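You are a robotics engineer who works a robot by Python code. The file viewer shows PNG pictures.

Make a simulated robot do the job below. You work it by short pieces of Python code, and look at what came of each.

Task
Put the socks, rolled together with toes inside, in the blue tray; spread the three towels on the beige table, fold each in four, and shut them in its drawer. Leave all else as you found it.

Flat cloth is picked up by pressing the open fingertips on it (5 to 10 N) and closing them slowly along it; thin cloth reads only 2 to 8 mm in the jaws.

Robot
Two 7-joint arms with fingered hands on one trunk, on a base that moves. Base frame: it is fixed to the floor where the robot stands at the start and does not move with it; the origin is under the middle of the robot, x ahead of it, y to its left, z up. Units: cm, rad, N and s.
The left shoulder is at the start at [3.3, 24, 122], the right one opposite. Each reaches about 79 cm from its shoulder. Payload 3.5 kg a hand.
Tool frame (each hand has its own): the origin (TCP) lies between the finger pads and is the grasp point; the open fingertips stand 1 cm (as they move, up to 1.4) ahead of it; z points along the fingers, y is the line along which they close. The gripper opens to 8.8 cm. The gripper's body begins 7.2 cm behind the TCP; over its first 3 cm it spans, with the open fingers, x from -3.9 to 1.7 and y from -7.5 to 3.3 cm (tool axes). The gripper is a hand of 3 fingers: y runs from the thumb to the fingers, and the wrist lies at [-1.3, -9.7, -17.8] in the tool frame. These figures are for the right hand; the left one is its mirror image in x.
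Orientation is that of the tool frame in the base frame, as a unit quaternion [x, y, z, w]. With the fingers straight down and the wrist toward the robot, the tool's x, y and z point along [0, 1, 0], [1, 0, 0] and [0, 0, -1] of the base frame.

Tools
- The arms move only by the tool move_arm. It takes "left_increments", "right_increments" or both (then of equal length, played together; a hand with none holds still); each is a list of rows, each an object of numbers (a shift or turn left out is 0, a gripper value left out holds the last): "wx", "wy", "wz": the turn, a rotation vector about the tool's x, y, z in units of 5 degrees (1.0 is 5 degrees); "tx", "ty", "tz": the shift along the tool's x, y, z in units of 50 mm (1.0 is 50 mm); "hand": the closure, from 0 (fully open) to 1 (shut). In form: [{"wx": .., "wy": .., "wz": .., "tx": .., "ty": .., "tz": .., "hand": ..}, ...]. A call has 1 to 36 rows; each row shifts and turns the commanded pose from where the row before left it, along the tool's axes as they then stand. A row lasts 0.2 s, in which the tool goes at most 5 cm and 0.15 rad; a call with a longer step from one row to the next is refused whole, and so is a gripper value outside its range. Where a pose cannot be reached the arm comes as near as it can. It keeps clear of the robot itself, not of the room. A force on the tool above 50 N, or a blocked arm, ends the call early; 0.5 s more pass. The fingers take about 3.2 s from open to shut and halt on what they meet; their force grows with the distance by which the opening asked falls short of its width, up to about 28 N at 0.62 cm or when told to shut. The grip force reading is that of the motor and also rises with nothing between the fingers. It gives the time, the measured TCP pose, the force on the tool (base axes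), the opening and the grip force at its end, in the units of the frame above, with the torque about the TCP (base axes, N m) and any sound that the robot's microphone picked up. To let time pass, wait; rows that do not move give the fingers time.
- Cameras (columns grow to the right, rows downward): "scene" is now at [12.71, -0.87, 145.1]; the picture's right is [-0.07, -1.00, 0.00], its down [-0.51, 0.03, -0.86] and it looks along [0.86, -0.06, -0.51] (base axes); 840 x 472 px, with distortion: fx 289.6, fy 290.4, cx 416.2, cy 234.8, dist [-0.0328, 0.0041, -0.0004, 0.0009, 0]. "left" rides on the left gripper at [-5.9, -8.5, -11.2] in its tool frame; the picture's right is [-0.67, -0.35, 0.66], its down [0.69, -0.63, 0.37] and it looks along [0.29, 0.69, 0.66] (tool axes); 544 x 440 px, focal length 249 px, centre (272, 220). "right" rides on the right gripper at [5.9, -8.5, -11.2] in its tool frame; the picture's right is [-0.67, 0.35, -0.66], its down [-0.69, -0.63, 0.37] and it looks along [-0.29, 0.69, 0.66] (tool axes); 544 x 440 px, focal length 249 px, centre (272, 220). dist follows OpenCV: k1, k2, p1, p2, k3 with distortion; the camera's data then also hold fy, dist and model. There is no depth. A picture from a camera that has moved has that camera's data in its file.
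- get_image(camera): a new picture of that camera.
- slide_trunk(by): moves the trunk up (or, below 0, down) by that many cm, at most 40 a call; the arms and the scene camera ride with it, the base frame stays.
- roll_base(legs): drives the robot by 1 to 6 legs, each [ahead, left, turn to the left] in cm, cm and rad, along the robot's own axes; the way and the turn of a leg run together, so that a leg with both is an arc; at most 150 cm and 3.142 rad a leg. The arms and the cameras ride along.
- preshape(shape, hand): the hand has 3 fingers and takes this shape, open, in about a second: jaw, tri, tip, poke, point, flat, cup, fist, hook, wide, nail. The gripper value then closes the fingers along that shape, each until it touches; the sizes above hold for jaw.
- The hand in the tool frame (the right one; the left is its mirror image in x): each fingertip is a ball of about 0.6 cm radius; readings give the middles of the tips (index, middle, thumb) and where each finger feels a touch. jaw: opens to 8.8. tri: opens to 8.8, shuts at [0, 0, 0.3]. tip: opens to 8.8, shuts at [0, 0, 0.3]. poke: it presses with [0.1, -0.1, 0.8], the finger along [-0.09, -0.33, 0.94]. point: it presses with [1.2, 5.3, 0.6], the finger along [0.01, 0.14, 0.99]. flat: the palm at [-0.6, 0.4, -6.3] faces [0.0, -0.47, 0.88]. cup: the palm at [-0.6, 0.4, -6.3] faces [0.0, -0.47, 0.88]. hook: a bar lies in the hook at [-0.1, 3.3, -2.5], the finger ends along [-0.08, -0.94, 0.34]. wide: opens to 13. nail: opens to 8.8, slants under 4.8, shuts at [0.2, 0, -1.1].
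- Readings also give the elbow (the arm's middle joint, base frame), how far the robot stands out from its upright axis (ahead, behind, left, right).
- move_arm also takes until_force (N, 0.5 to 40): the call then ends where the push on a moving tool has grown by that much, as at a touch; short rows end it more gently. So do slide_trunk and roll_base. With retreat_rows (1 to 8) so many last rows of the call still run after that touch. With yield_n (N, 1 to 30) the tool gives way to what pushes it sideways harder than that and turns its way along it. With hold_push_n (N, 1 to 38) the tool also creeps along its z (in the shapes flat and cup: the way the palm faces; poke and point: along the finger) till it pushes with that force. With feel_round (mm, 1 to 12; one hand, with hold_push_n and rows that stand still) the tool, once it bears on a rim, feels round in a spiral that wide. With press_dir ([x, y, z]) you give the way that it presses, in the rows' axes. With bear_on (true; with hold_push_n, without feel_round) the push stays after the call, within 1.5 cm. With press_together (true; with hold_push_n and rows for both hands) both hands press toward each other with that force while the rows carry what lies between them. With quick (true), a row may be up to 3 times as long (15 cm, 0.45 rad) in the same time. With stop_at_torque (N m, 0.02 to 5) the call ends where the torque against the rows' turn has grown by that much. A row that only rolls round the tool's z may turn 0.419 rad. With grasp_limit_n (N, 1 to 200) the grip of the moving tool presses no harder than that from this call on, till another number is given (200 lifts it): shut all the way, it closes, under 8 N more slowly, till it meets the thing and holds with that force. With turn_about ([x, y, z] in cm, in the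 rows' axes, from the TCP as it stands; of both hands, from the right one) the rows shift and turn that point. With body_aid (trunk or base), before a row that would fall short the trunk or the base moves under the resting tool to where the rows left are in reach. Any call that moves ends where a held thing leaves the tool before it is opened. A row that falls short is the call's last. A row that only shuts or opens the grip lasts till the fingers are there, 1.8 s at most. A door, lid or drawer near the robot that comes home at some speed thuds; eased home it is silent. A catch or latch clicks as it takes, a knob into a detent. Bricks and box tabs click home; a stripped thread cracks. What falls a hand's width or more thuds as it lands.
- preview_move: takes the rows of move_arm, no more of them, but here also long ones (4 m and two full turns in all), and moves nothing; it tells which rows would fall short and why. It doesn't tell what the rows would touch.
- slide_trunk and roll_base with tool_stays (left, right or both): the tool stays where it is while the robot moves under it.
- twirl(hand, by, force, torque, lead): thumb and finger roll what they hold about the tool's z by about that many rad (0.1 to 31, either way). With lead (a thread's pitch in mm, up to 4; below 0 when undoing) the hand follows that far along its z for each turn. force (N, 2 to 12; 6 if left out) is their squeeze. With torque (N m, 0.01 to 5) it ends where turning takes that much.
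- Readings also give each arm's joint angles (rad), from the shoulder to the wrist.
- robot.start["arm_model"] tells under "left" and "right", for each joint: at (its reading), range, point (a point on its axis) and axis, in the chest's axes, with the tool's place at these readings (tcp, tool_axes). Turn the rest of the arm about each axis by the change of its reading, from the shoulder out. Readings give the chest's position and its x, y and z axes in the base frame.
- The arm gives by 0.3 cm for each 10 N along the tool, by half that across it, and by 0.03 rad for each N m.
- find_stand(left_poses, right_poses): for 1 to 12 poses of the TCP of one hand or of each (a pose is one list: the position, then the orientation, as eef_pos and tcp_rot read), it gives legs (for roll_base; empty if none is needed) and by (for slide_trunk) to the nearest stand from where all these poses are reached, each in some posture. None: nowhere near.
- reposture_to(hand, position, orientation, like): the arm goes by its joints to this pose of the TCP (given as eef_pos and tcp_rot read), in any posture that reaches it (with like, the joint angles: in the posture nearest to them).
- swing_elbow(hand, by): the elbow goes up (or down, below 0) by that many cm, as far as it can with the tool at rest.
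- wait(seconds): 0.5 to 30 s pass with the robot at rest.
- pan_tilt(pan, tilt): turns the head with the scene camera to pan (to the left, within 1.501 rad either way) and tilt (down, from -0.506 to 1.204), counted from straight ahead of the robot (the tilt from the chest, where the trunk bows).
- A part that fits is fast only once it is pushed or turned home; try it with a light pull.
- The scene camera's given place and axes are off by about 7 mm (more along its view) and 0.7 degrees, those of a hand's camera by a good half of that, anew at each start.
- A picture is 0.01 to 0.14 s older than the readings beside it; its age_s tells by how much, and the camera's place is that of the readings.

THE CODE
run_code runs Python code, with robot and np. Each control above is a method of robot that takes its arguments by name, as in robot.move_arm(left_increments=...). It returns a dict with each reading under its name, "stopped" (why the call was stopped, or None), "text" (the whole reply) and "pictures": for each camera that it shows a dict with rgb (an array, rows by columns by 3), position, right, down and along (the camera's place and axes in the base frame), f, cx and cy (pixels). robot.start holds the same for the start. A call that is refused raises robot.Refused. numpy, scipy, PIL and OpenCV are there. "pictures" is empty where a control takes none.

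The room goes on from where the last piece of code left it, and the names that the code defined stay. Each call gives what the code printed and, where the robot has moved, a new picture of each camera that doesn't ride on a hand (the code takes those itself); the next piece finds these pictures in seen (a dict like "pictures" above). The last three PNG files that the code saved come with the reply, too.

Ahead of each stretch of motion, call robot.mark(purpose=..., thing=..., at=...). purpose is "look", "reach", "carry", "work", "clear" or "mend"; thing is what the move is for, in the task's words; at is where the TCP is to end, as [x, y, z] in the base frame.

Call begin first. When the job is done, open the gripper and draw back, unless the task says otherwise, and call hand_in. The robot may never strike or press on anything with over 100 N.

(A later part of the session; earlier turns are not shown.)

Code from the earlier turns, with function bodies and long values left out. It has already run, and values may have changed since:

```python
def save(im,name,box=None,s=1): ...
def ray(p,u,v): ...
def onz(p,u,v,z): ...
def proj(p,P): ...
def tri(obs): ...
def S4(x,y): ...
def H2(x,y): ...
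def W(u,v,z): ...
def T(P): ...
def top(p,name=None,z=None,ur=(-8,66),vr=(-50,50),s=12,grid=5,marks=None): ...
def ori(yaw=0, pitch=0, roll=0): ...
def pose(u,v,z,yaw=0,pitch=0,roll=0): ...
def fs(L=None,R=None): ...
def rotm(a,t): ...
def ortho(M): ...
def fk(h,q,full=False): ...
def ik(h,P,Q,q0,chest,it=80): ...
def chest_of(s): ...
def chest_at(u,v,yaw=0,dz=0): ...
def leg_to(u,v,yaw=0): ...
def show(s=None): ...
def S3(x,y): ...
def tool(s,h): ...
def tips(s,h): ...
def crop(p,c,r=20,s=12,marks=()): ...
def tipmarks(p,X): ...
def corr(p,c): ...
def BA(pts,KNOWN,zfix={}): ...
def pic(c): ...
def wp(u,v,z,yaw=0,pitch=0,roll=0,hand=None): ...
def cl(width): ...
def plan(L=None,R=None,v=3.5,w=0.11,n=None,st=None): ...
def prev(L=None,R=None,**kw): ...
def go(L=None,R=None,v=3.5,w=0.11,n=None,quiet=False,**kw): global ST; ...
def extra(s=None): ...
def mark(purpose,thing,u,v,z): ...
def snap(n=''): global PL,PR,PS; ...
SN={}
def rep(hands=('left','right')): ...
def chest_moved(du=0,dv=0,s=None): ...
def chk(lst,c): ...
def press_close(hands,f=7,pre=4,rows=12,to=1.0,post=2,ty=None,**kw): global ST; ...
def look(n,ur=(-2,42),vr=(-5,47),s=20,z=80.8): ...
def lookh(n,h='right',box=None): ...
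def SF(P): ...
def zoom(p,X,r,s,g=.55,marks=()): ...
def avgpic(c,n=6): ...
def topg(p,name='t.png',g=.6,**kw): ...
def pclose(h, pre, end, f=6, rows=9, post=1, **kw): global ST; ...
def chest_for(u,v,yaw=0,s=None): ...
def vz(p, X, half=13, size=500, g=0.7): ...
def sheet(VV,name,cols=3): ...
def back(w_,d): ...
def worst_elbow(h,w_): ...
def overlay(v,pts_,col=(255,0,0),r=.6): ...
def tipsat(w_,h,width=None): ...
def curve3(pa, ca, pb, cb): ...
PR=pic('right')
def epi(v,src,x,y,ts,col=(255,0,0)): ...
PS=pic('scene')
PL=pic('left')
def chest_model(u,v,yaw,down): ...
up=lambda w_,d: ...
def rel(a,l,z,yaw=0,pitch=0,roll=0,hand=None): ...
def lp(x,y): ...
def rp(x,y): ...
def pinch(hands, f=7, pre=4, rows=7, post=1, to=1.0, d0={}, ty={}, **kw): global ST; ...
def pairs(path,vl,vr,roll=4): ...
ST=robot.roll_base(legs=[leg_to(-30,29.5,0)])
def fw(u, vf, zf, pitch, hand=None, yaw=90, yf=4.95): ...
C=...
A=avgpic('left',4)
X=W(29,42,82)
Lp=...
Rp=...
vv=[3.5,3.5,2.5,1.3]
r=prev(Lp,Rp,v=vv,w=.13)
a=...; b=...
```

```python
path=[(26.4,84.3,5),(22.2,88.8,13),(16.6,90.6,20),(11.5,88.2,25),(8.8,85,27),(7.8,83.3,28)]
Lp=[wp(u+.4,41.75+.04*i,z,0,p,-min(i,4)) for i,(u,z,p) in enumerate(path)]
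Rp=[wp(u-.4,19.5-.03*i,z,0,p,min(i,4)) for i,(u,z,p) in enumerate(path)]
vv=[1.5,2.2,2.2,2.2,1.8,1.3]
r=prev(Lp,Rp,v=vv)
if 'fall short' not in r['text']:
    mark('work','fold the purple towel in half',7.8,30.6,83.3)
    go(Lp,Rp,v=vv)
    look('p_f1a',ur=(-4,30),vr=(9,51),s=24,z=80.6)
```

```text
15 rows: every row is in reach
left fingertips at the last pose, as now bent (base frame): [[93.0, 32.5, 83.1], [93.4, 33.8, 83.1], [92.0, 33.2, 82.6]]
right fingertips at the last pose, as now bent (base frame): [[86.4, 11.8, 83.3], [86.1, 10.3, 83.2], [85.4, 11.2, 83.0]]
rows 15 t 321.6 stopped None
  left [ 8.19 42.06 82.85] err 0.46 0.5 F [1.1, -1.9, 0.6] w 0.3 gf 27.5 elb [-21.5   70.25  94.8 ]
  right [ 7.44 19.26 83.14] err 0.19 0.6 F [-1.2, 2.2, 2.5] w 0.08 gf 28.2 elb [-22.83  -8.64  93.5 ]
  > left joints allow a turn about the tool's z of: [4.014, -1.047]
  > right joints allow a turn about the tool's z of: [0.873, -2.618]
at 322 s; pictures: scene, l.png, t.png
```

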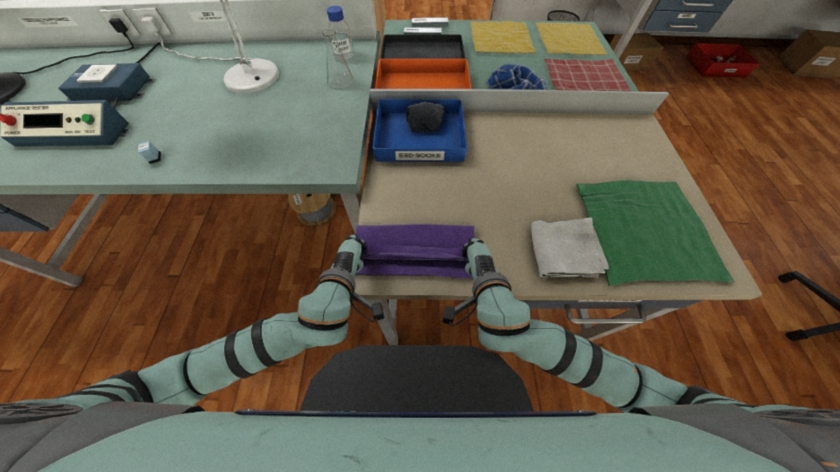

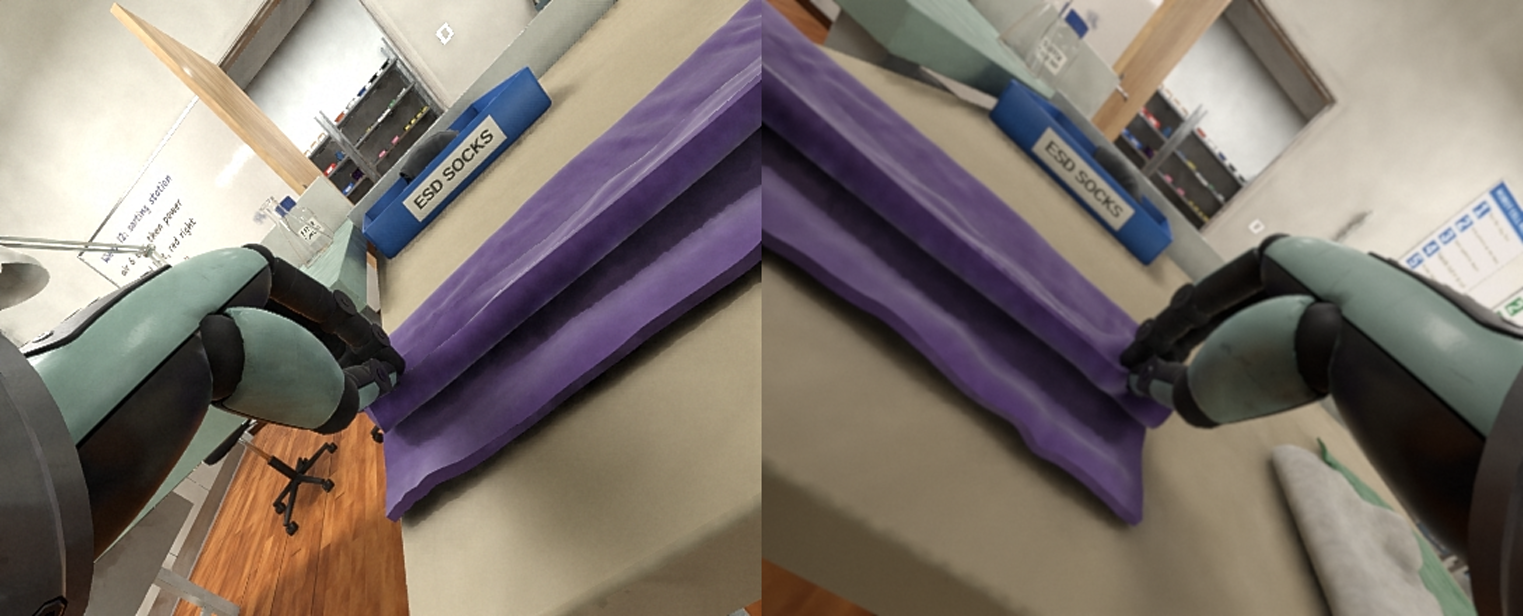

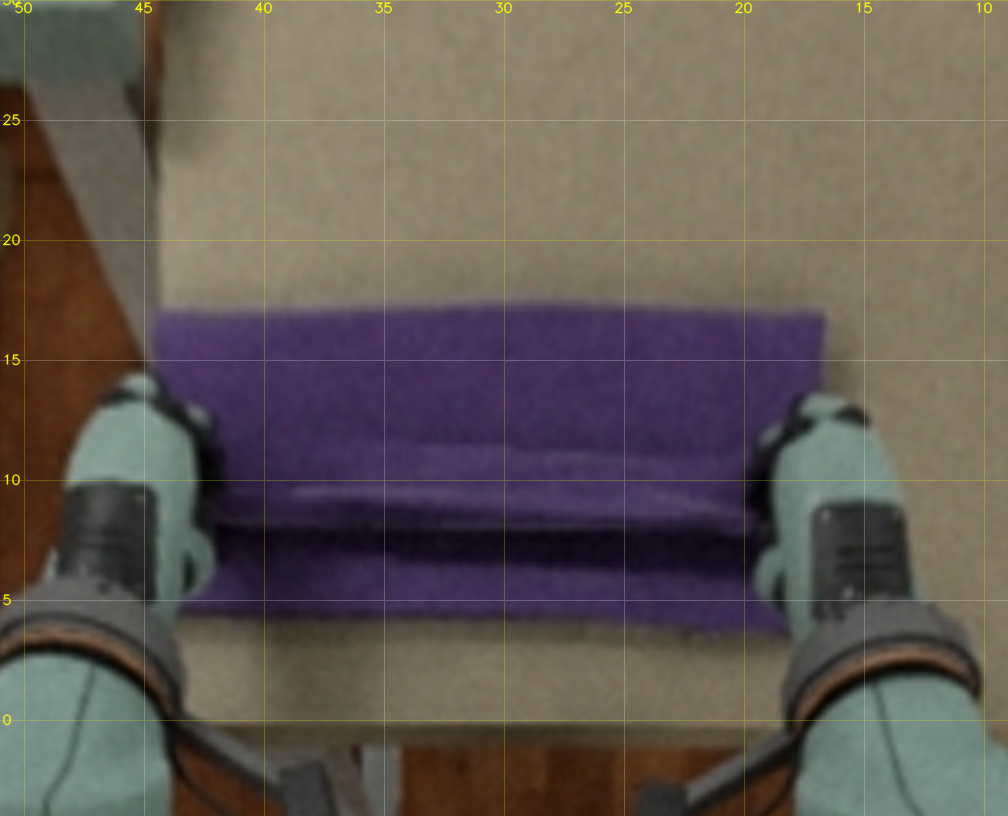

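```python
A=avgpic('left',4);B=avgpic('right',4);C=avgpic('scene',8)
def bright(im,g=.6): return (255*(im/255.)**g).astype(np.uint8)
ims=[bright(top(p,z=82,ur=(-2,26),vr=(22,40),s=26,grid=2)) for p in (A,B,C)]
save(np.hstack(ims),'h.png')
for p in (A,B,C): print(T(p['position']))
```

```text
[-4.8  36.77 89.21]
[-5.45 24.62 89.4 ]
[-19.68  29.73 139.32]
at 322 s; pictures: h.png
```

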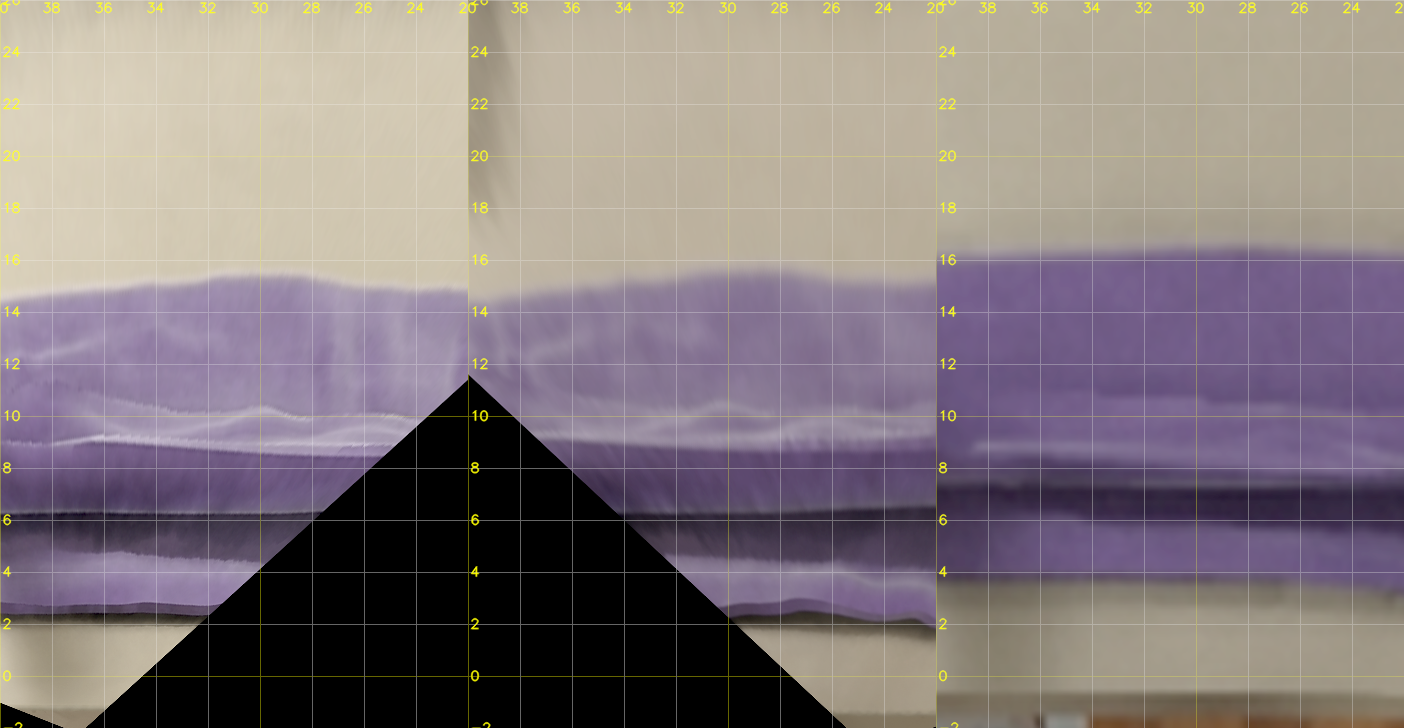

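```python
path=[(8.1,83.7,29,None),(7.9,84.1,29,cl(2.6)),(5.7,87,22,cl(3.6)),(6,90.3,12,cl(3.3))]
Lp=[wp(u+.45,41.95,z,0,p,-4,hand=g) for (u,z,p,g) in path]
Rp=[wp(u-.35,19.3,z,0,p,4,hand=g) for (u,z,p,g) in path]
vv=[1.2,1,1.8,2.5]
r=prev(Lp,Rp,v=vv)
if 'fall short' not in r['text']:
    mark('clear','purple towel',6,30.6,90.3)
    go(Lp,Rp,v=vv)
    look('p_f1b',ur=(-4,30),vr=(9,51),s=24,z=80.9)
```

```text
9 rows: every row is in reach
left fingertips at the last pose, as now bent (base frame): [[90.9, 32.9, 90.3], [91.6, 34.3, 90.2], [90.6, 33.5, 90.5]]
right fingertips at the last pose, as now bent (base frame): [[84.4, 12.4, 90.2], [84.4, 11.1, 90.1], [83.8, 11.8, 90.2]]
rows 9 t 325.0 stopped None
  left [ 6.42 41.97 90.35] err 0.06 0.3 F [-1.4, -0.1, -0.3] w 3.27 gf 0.1 elb [-20.03  66.71  93.1 ]
  right [ 5.68 19.25 90.26] err 0.07 0.4 F [-0.9, 1.3, 1.9] w 3.27 gf 0.0 elb [-21.68  -4.08  91.6 ]
  > left joints allow a turn about the tool's z of: [5.76, -0.873]
  > right joints allow a turn about the tool's z of: [0.698, -5.76]
at 325 s; pictures: scene, l.png, t.png
```

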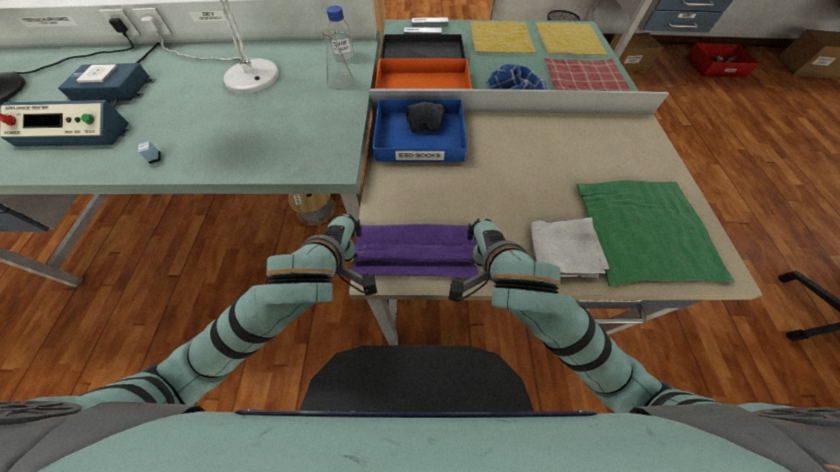

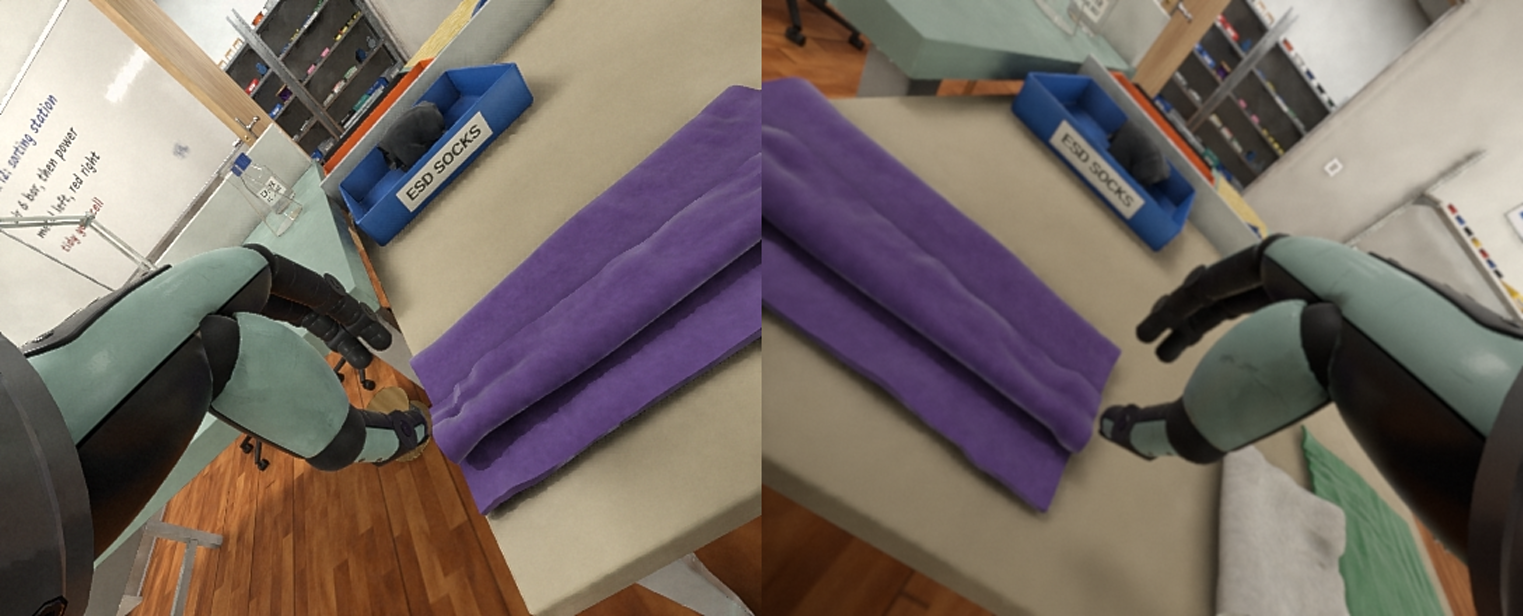

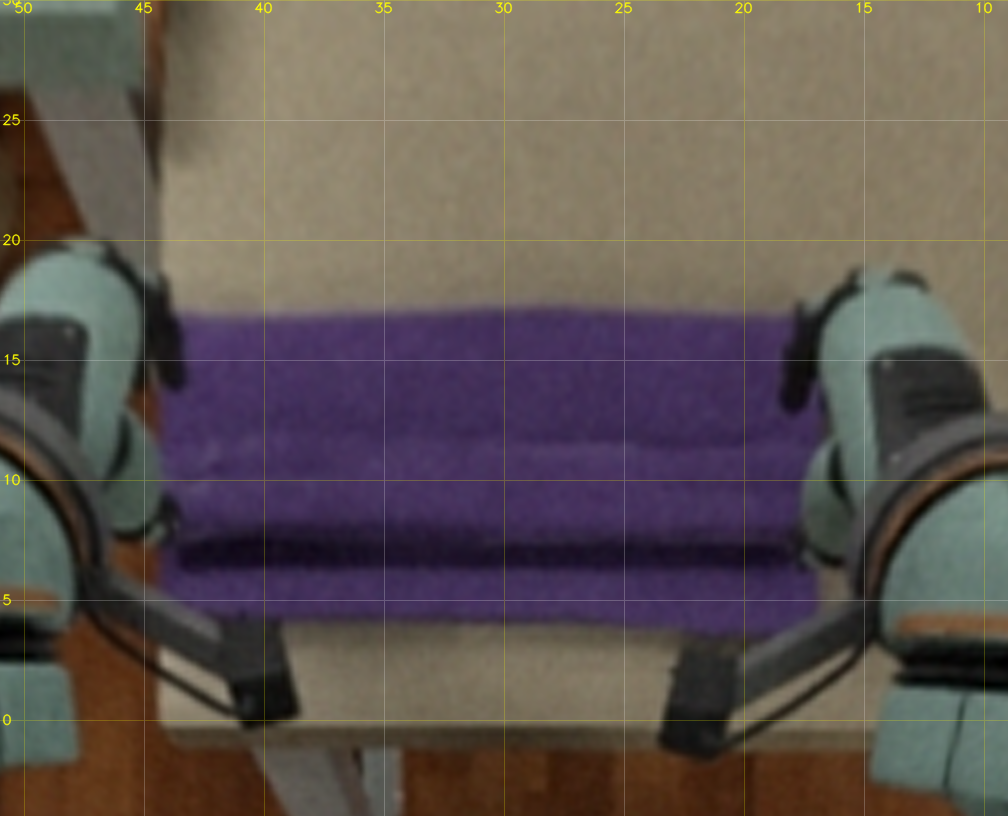

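```python
A=avgpic('left',6);B=avgpic('right',6);C=avgpic('scene',10)
def enh(im):
    g=im.astype(float).mean(2);m=(im[...,2].astype(int)-im[...,1])>15
    lo,hi=np.percentile(g[m],[3,99.7]) if m.sum()>100 else (0,255)
    return np.clip((im.astype(float)-lo*.8)/(hi*1.25-lo*.8)*255,0,255).astype(np.uint8)
ims=[enh(top(p,z=82,ur=(0,20),vr=(14,47),s=22,grid=2)) for p in (A,B,C)]
save(np.vstack([np.hstack(ims[:2]),np.hstack([ims[2],ims[2]*0])]),'h.png')
VV=[vz(A,W(9,38,82),half=7,size=700,g=.7),vz(B,W(9,22,82),half=7,size=700,g=.7)]
sheet(VV,'l.png',cols=2)
for p in (A,B,C): print(T(p['position']))
```

```text
[-4.37 36.63 99.96]
[-5.18 24.56 99.66]
[-19.66  29.73 139.31]
at 325 s; pictures: h.png, l.png
```

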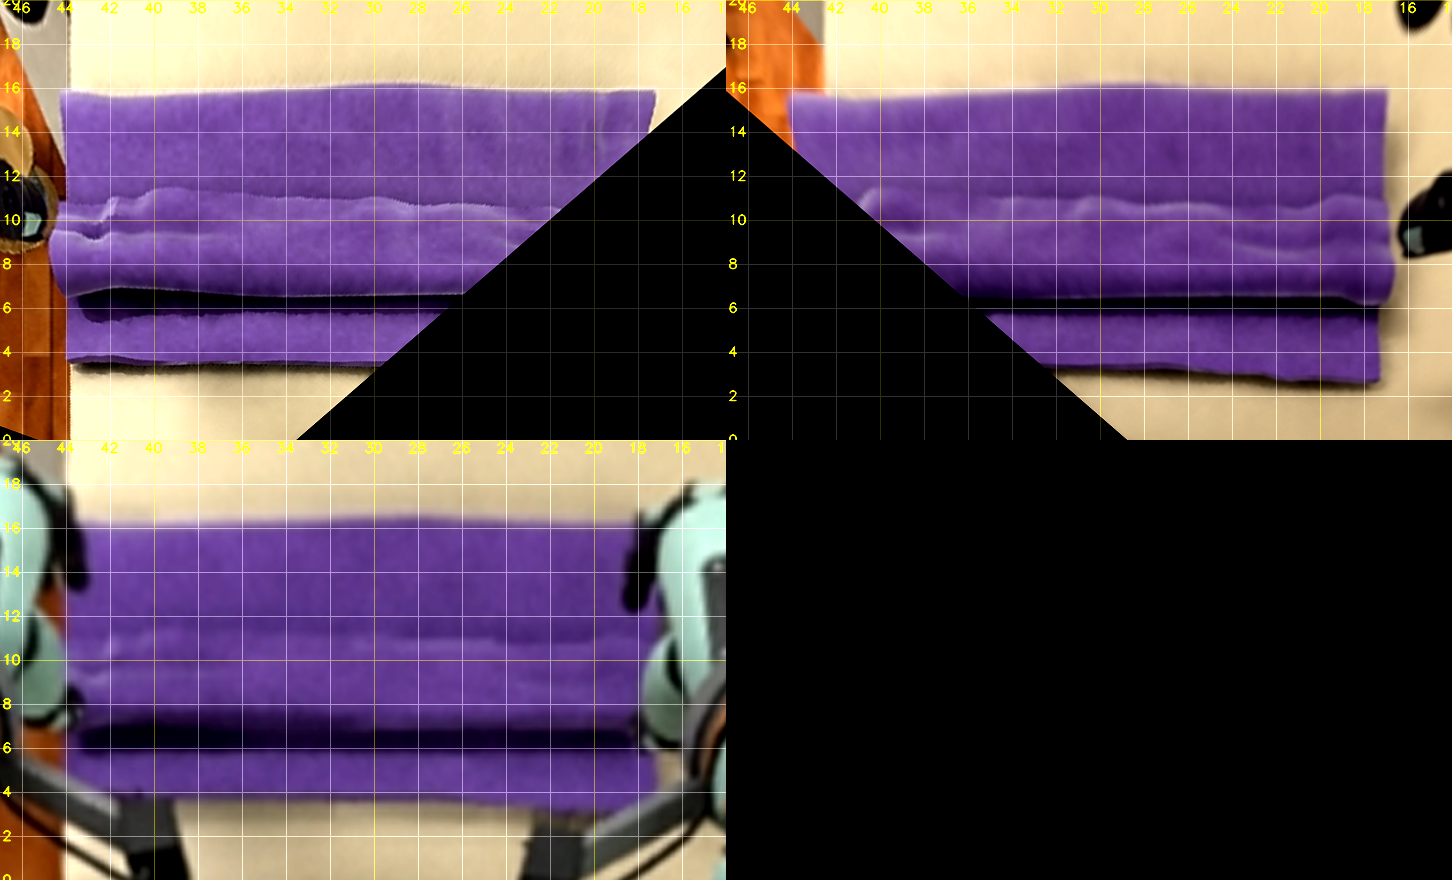

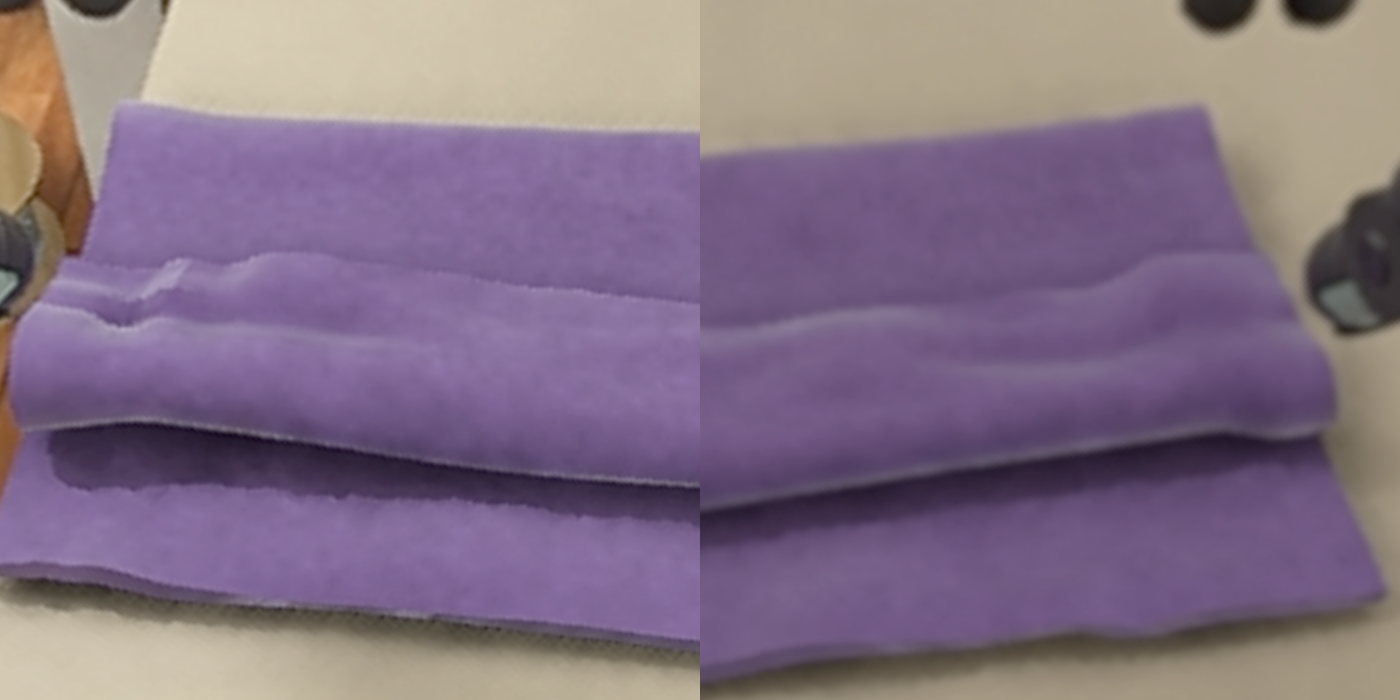

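```python
def fw(u,vf,zf,pitch,hand=None,yaw=90,yf=4.95,roll=0,xf=0):
    Q=ori(yaw,pitch,roll);return (W(u,vf,zf)-Q@np.array([xf,yf,.25]),Q,hand)
path=[(14,86,-8,cl(6)),(13.4,82.7,-12,None),(12.2,82.25,-12,None),(10.5,82.4,-12,None),(9.4,83.1,-10,None)]
Lp=[fw(u,39.7,z,p,g,yaw=0,yf=3.6,roll=-4) for u,z,p,g in path]
Rp=[fw(u-.2,19.5,z-.05,p,g,yaw=0,yf=3.6,roll=4) for u,z,p,g in path]
vv=[2.5,1.5,.9,.8,.8]
r=prev(Lp,Rp,v=vv)
if 'fall short' not in r['text']:
    mark('mend','purple towel',5.9,29.6,84)
    go(Lp,Rp,v=vv)
    look('p_m1',ur=(-4,30),vr=(9,51),s=24,z=80.9)
    print([T(x) for x in tips(ST,'left')],[T(x) for x in tips(ST,'right')])
```

```text
12 rows: every row is in reach
left fingertips at the last pose, as now bent (base frame): [[91.4, 30.5, 83.2], [91.7, 31.8, 83.2], [87.2, 32.1, 84.2]]
right fingertips at the last pose, as now bent (base frame): [[86.2, 12.1, 83.3], [85.8, 10.7, 83.1], [81.7, 12.7, 84.1]]
rows 12 t 327.7 stopped None
  left [ 5.87 39.72 84.  ] err 0.04 0.2 F [-0.5, -0.3, -2.2] w 5.93 gf 0.1 elb [-18.75  61.26  91.5 ]
  right [ 5.66 19.54 83.9 ] err 0.07 0.3 F [-0.9, 0.3, -1.6] w 6.04 gf 0.0 elb [-20.65   0.14  90.7 ]
  > left joints allow a turn about the tool's z of: [5.411, -0.698]
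  > right joints allow a turn about the tool's z of: [0.524, -5.411]
[array([ 9.25, 39.19, 83.02]), array([ 9.34, 40.56, 83.01]), array([ 2.16, 39.68, 84.44])] [array([ 9.08, 20.1 , 83.01]), array([ 9.08, 18.69, 82.84]), array([ 1.94, 19.48, 84.22])]
at 328 s; pictures: scene, l.png, t.png
```

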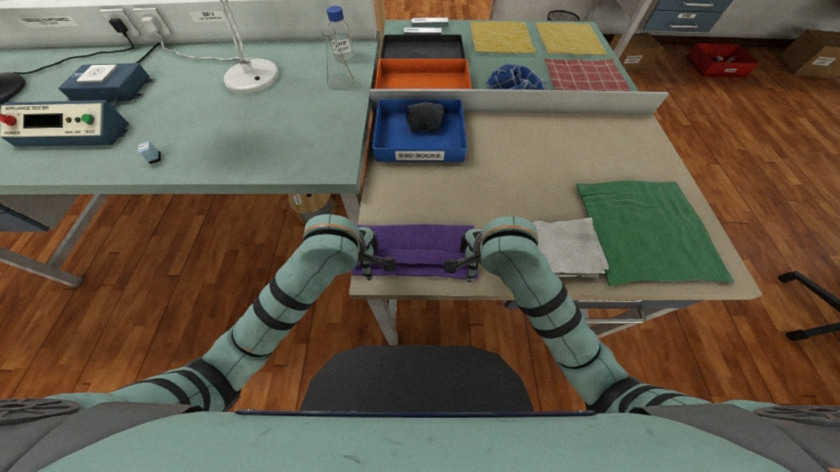

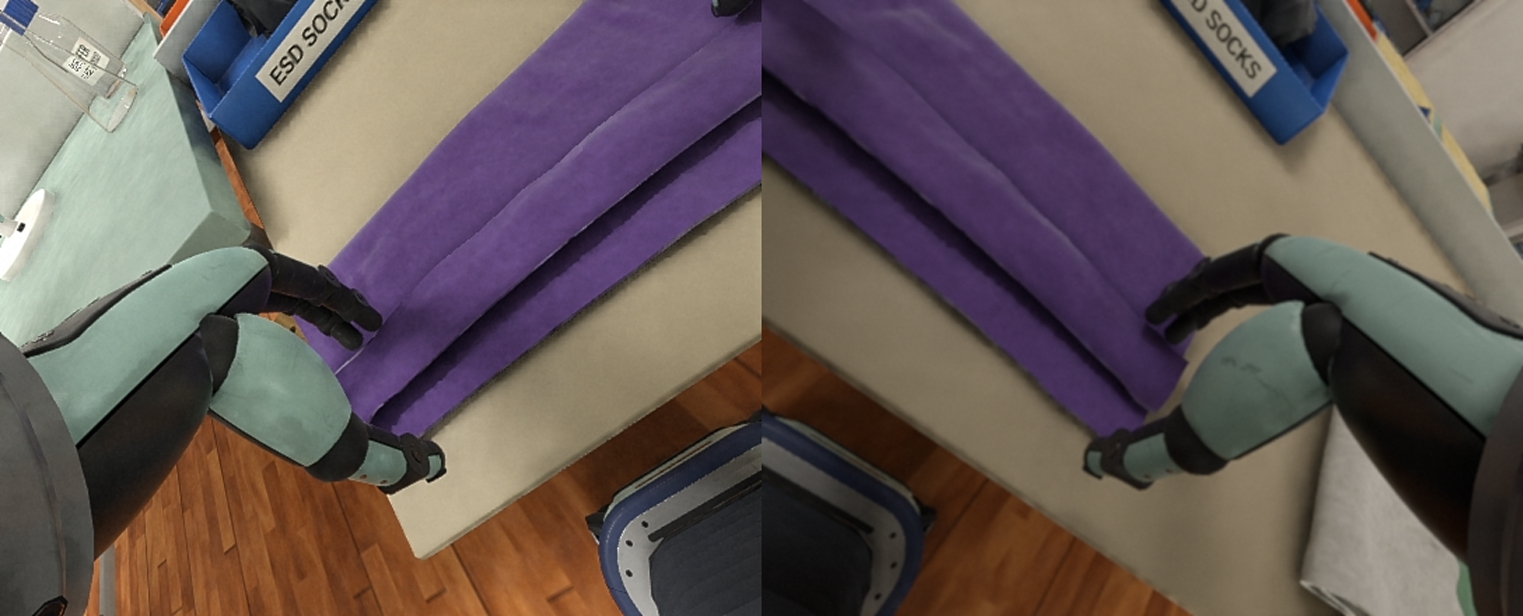

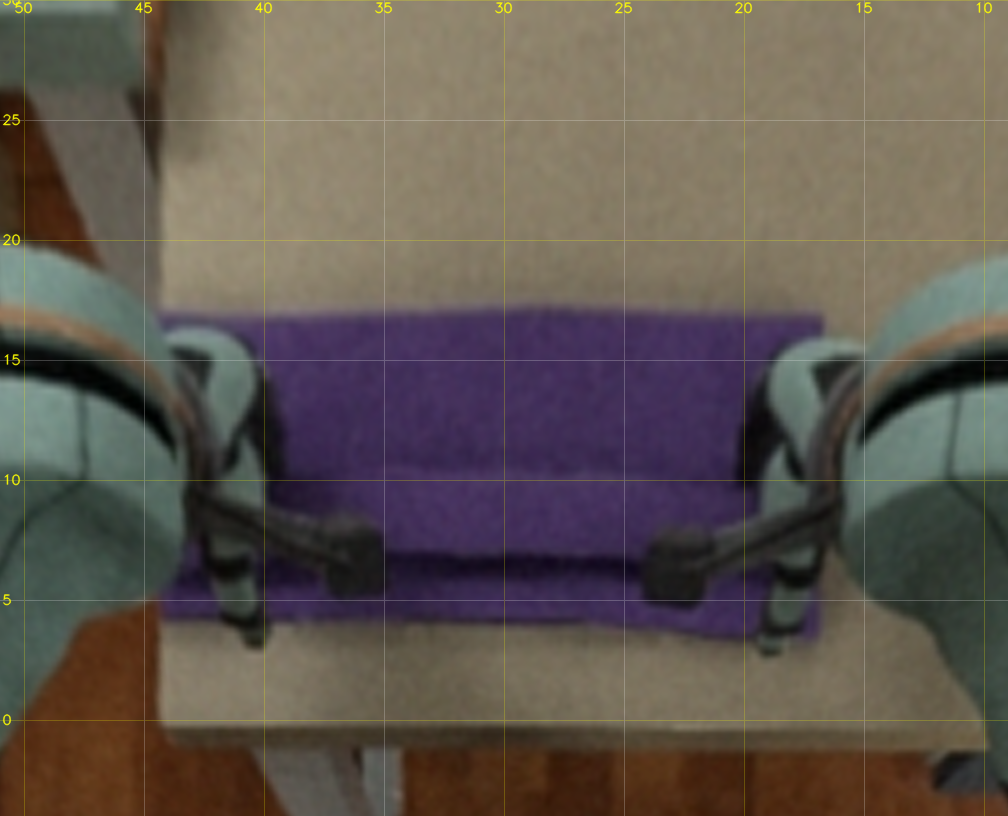

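```python
A=avgpic('left',6);B=avgpic('right',6)
VV=[vz(A,W(8,40,82.5),half=5,size=500,g=.6),vz(B,W(8,19.5,82.5),half=5,size=500,g=.6),vz(B,W(8,40,82.5),half=5,size=500,g=.6),vz(A,W(8,19.5,82.5),half=5,size=500,g=.6)]
sheet(VV,'l.png',cols=2)
print(T(A['position']),T(B['position']))
```

```text
[-0.49 34.42 96.99] [-0.82 24.8  96.73]
at 328 s; pictures: l.png
```

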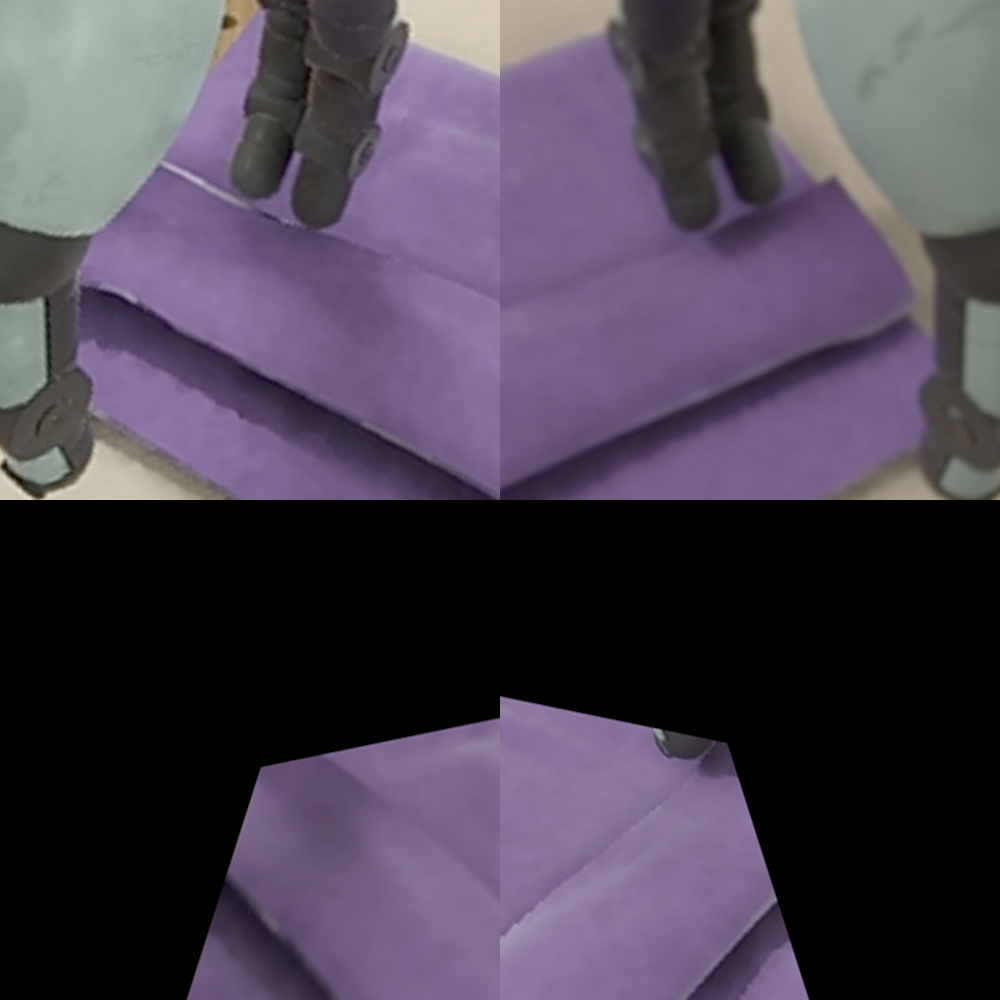

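```python
P,e=tri([(VV[1],205,237),(VV[3],197,267)]);print('notch',T(P),e)
P,e=tri([(VV[1],192,205),(VV[3],182,240)]);print('index tip',T(P),e)
C=avgpic('scene',10)
ims=[enh(top(p,z=82,ur=(0,20),vr=(14,47),s=22,grid=2)) for p in (A,B,C)]
save(np.vstack([np.hstack(ims[:2]),np.hstack([ims[2],ims[2]*0])]),'h.png')
```

```text
notch [ 9.01 19.96 81.99] [array([0.9, 2.2]), array([-1.7, -1.8])]
index tip [ 9.34 20.03 82.68] [array([1.8, 4.7]), array([-3.4, -3.8])]
at 328 s; pictures: h.png
```

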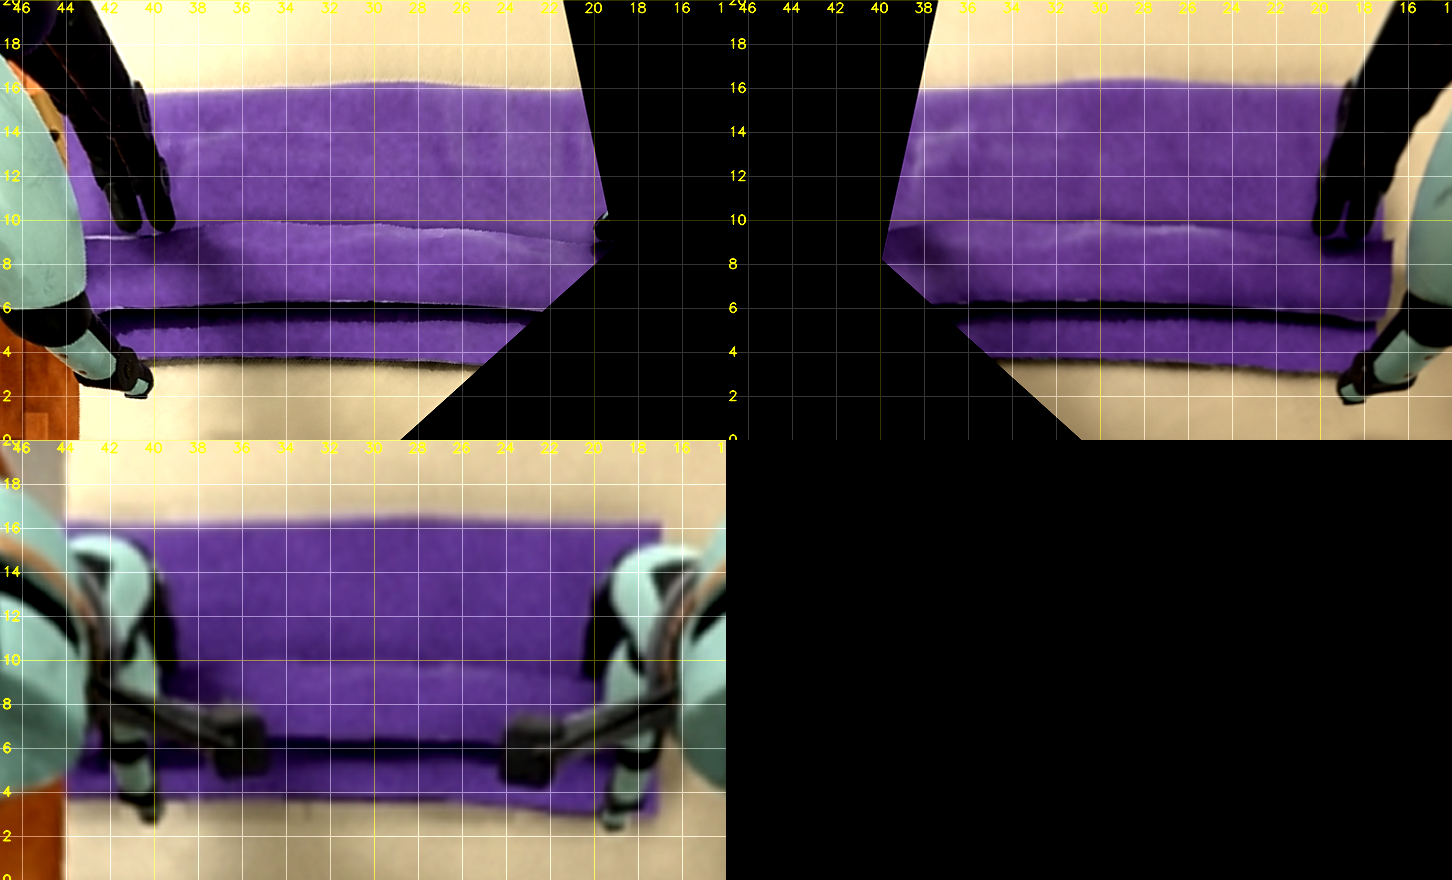

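```python
def hp(u,v,z,p,g,s): return wp(u,v,z,0,p,4*s,hand=g)
Lp=[hp(7.0,39.8,83.5,-4,cl(5.0),-1),hp(7.6,39.8,82.25,1,cl(4.2),-1),hp(6.1,39.8,82.2,2,1.0,-1),(None,None,None)]
Rp=[hp(6.6,19.5,83.5,-4,cl(5.0),1),hp(7.2,19.5,82.25,1,cl(4.2),1),hp(5.65,19.5,82.2,2,1.0,1),(None,None,None)]
nn=[2.5,2.5,8,2]
r=prev(Lp,Rp,n=nn)
if 'fall short' not in r['text']:
    mark('mend','purple towel',5.9,29.6,82.2)
    go(Lp,Rp,n=nn)
    rep()
    A=avgpic('left',3);B=avgpic('right',3)
    sheet([vz(A,W(7,39,82.5),half=6,size=700,g=.6),vz(B,W(7,20,82.5),half=6,size=700,g=.6)],'l.png',cols=2)
```

```text
15 rows: every row is in reach
left fingertips at the last pose, as now bent (base frame): [[93.0, 30.1, 81.9], [93.4, 31.4, 81.9], [86.1, 32.5, 81.8]]
right fingertips at the last pose, as now bent (base frame): [[87.5, 11.7, 82.1], [87.2, 10.3, 81.9], [80.4, 13.0, 81.8]]
rows 15 t 331.8 stopped None
  left [ 6.12 39.76 82.17] err 0.05 0.2 F [0.4, -1.2, 0.1] w 0.0 gf 28.1 elb [-20.69  64.57  92.1 ]
  right [ 5.72 19.46 82.31] err 0.14 0.2 F [-2.7, 0.5, 1.7] w 0.0 gf 27.7 elb [-22.83  -3.67  91.4 ]
  > left joints allow a turn about the tool's z of: [5.585, -0.873]
  > right joints allow a turn about the tool's z of: [0.698, -5.585]
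t 331.8 stopped None
  left [ 6.12 39.76 82.17] F [0.4, -1.2, 0.1] w 0.0 gf 28.1 tips [[-0.44, 0.44, 0.39], [0.86, 0.21, 0.34], [-0.01, -0.74, 0.31]]
  right [ 5.72 19.46 82.31] F [-2.7, 0.5, 1.7] w 0.0 gf 27.7 tips [[0.67, 0.2, 0.3], [-0.9, 0.27, 0.35], [0.02, -0.68, 0.31]]
  > left joints allow a turn about the tool's z of: [5.585, -0.873]
  > right joints allow a turn about the tool's z of: [0.698, -5.585]
at 332 s; pictures: scene, l.png
```

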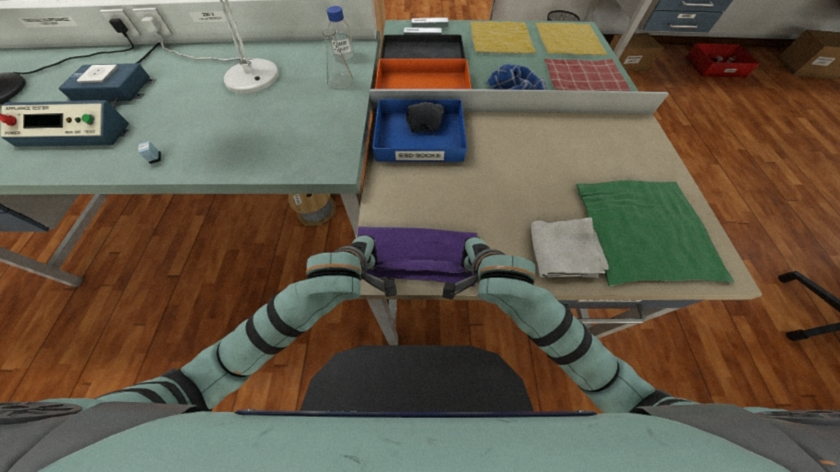

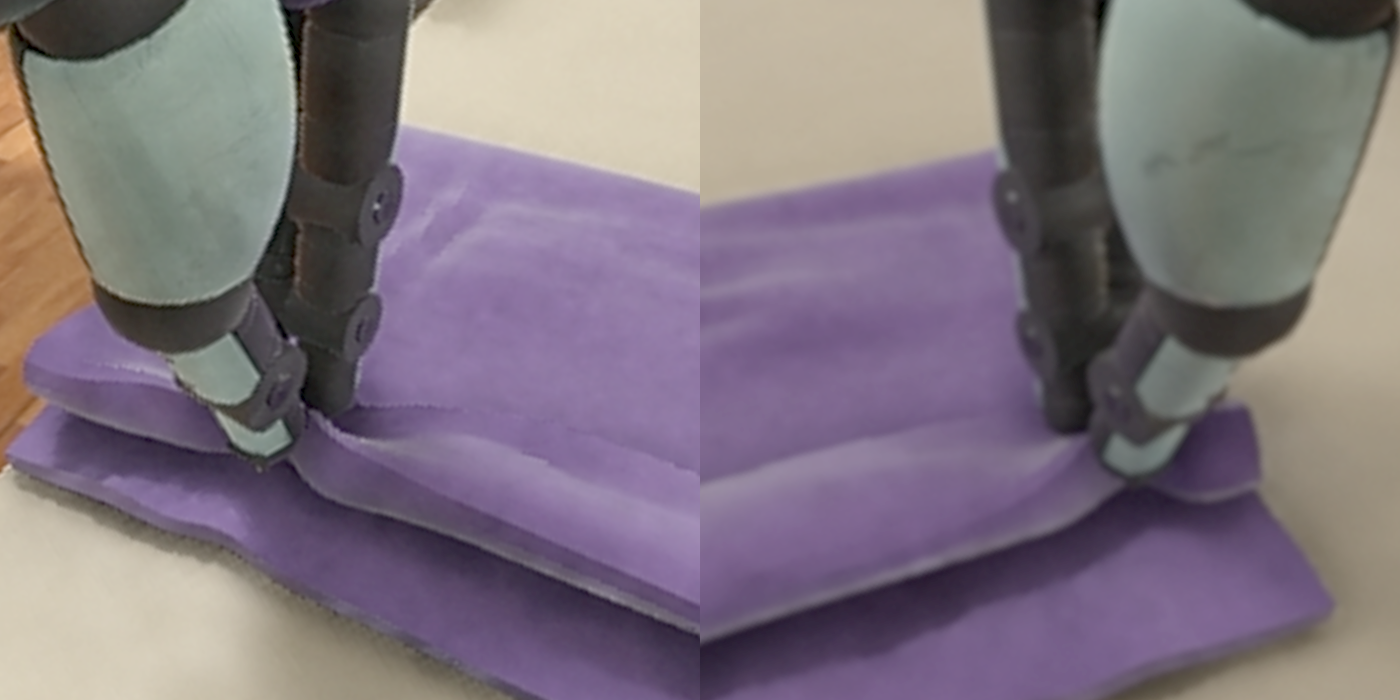

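```python
C=avgpic('scene',6)
top(C,'t.png',z=80.7,ur=(-4,24),vr=(9,51),s=24,grid=2)
Lp=[hp(6.6,39.8,84,3,None,-1),hp(8.3,39.8,86.5,6,None,-1)]
Rp=[hp(6.0,19.5,84,3,None,1),hp(7.6,19.5,86.5,6,None,1)]
mark('mend','purple towel',8,29.6,86.5)
go(Lp,Rp,v=[1.2,1.8])
A=avgpic('left',3);B=avgpic('right',3)
sheet([vz(A,W(8,38,84),half=8,size=700,g=.6),vz(B,W(8,21,84),half=8,size=700,g=.6)],'l.png',cols=2)
```

```text
rows 4 t 333.1 stopped None
  left [ 8.31 39.82 86.53] err 0.04 0.5 F [-0.6, -0.3, -3.2] w 0.0 gf 28.2 elb [-18.69  64.07  92.4 ]
  right [ 7.6  19.56 86.45] err 0.07 0.4 F [0.6, -1.4, -0.2] w 0.0 gf 27.8 elb [-21.07  -2.88  91.4 ]
  > left joints allow a turn about the tool's z of: [5.585, -0.698]
  > right joints allow a turn about the tool's z of: [0.698, -5.411]
at 333 s; pictures: scene, t.png, l.png
```

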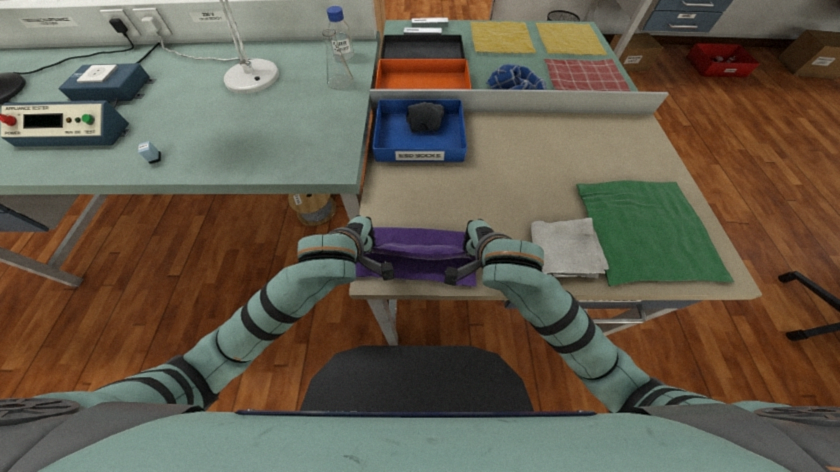

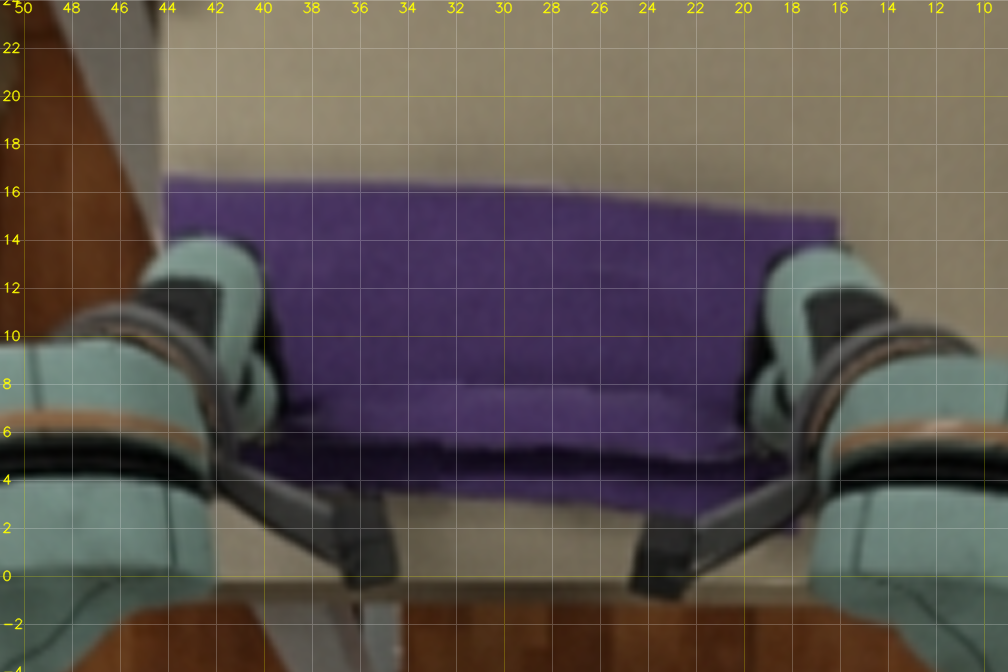

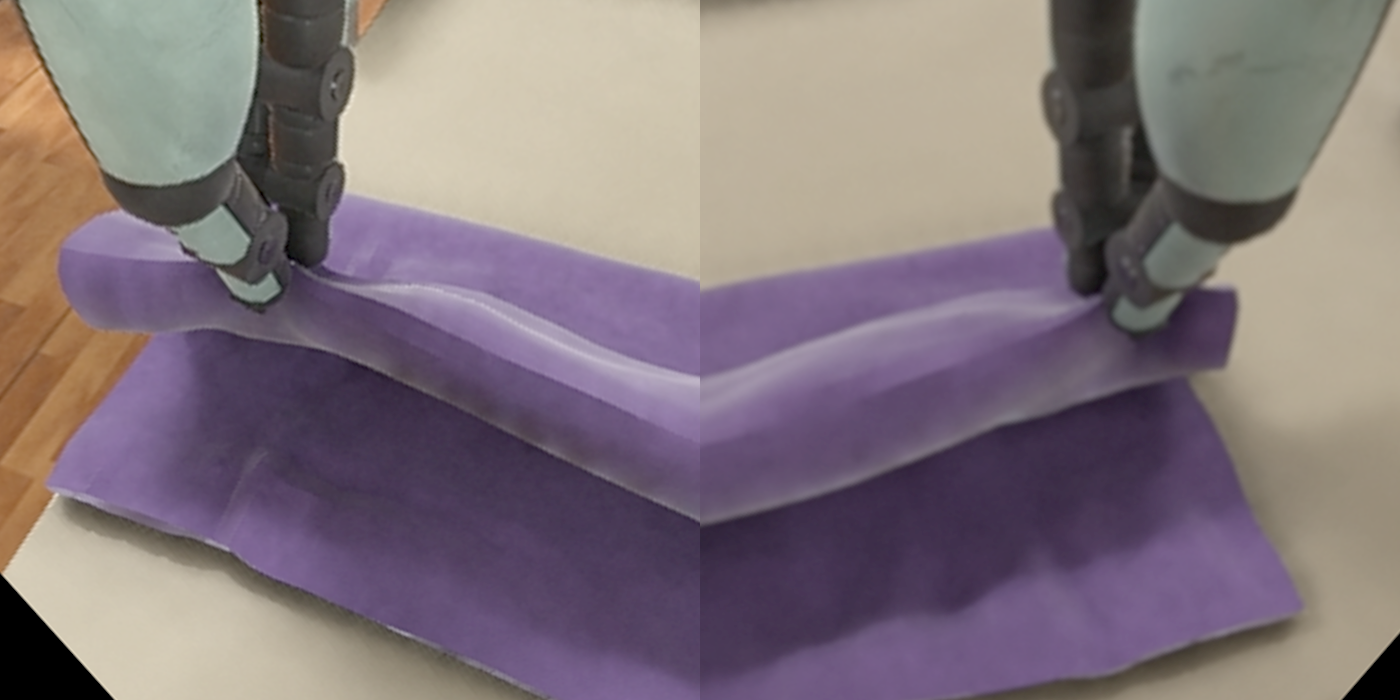

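```python
V1=vz(A,W(8,38,84),half=8,size=700,g=.6);V2=vz(B,W(8,21,84),half=8,size=700,g=.6)
print(T(onz(V1,48,487,80.5)),T(onz(V1,235,550,80.5)),T(onz(V2,602,606,80.5)))
path=[(12.8,90.6,9),(17.4,91.7,13),(17.2,91.9,15),(12.1,90.3,21),(8.6,87.0,25),(7.0,84.0,27)]
Lp=[hp(u,39.9,z,p,None,-1) for u,z,p in path]
Rp=[hp(u-(1.3 if i==0 else 1.9),19.55,z,p,None,1) for i,(u,z,p) in enumerate(path)]
nn=[2.8,2.6,1.2,2.8,2.4,2.4]
r=prev(Lp,Rp,n=nn)
if 'fall short' not in r['text']:
    mark('mend','purple towel',6,29.7,84)
    go(Lp,Rp,n=nn)
    look('p_m3',ur=(-4,30),vr=(9,51),s=24,z=80.6)
```

```text
[ 3.74 44.55 80.5 ] [ 3.89 39.4  80.5 ] [ 1.68 17.31 80.5 ]
15 rows: every row is in reach
left fingertips at the last pose, as now bent (base frame): [[91.0, 30.8, 83.8], [91.2, 32.2, 83.6], [90.1, 31.5, 83.4]]
right fingertips at the last pose, as now bent (base frame): [[83.8, 12.8, 83.8], [83.5, 11.3, 83.6], [82.9, 12.4, 83.4]]
rows 15 t 336.7 stopped None
  left [ 6.99 39.92 83.9 ] err 0.1 0.3 F [-0.7, -0.3, 0.1] w 0.0 gf 28.3 elb [-22.58  68.1   93.3 ]
  right [ 5.04 19.55 83.9 ] err 0.11 0.4 F [-0.2, 2.1, 2.9] w 0.0 gf 27.5 elb [-25.73  -7.87  92.9 ]
  > left joints allow a turn about the tool's z of: [2.618, -0.873]
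  > right joints allow a turn about the tool's z of: [0.873, -2.618]
at 337 s; pictures: scene, l.png, t.png
```

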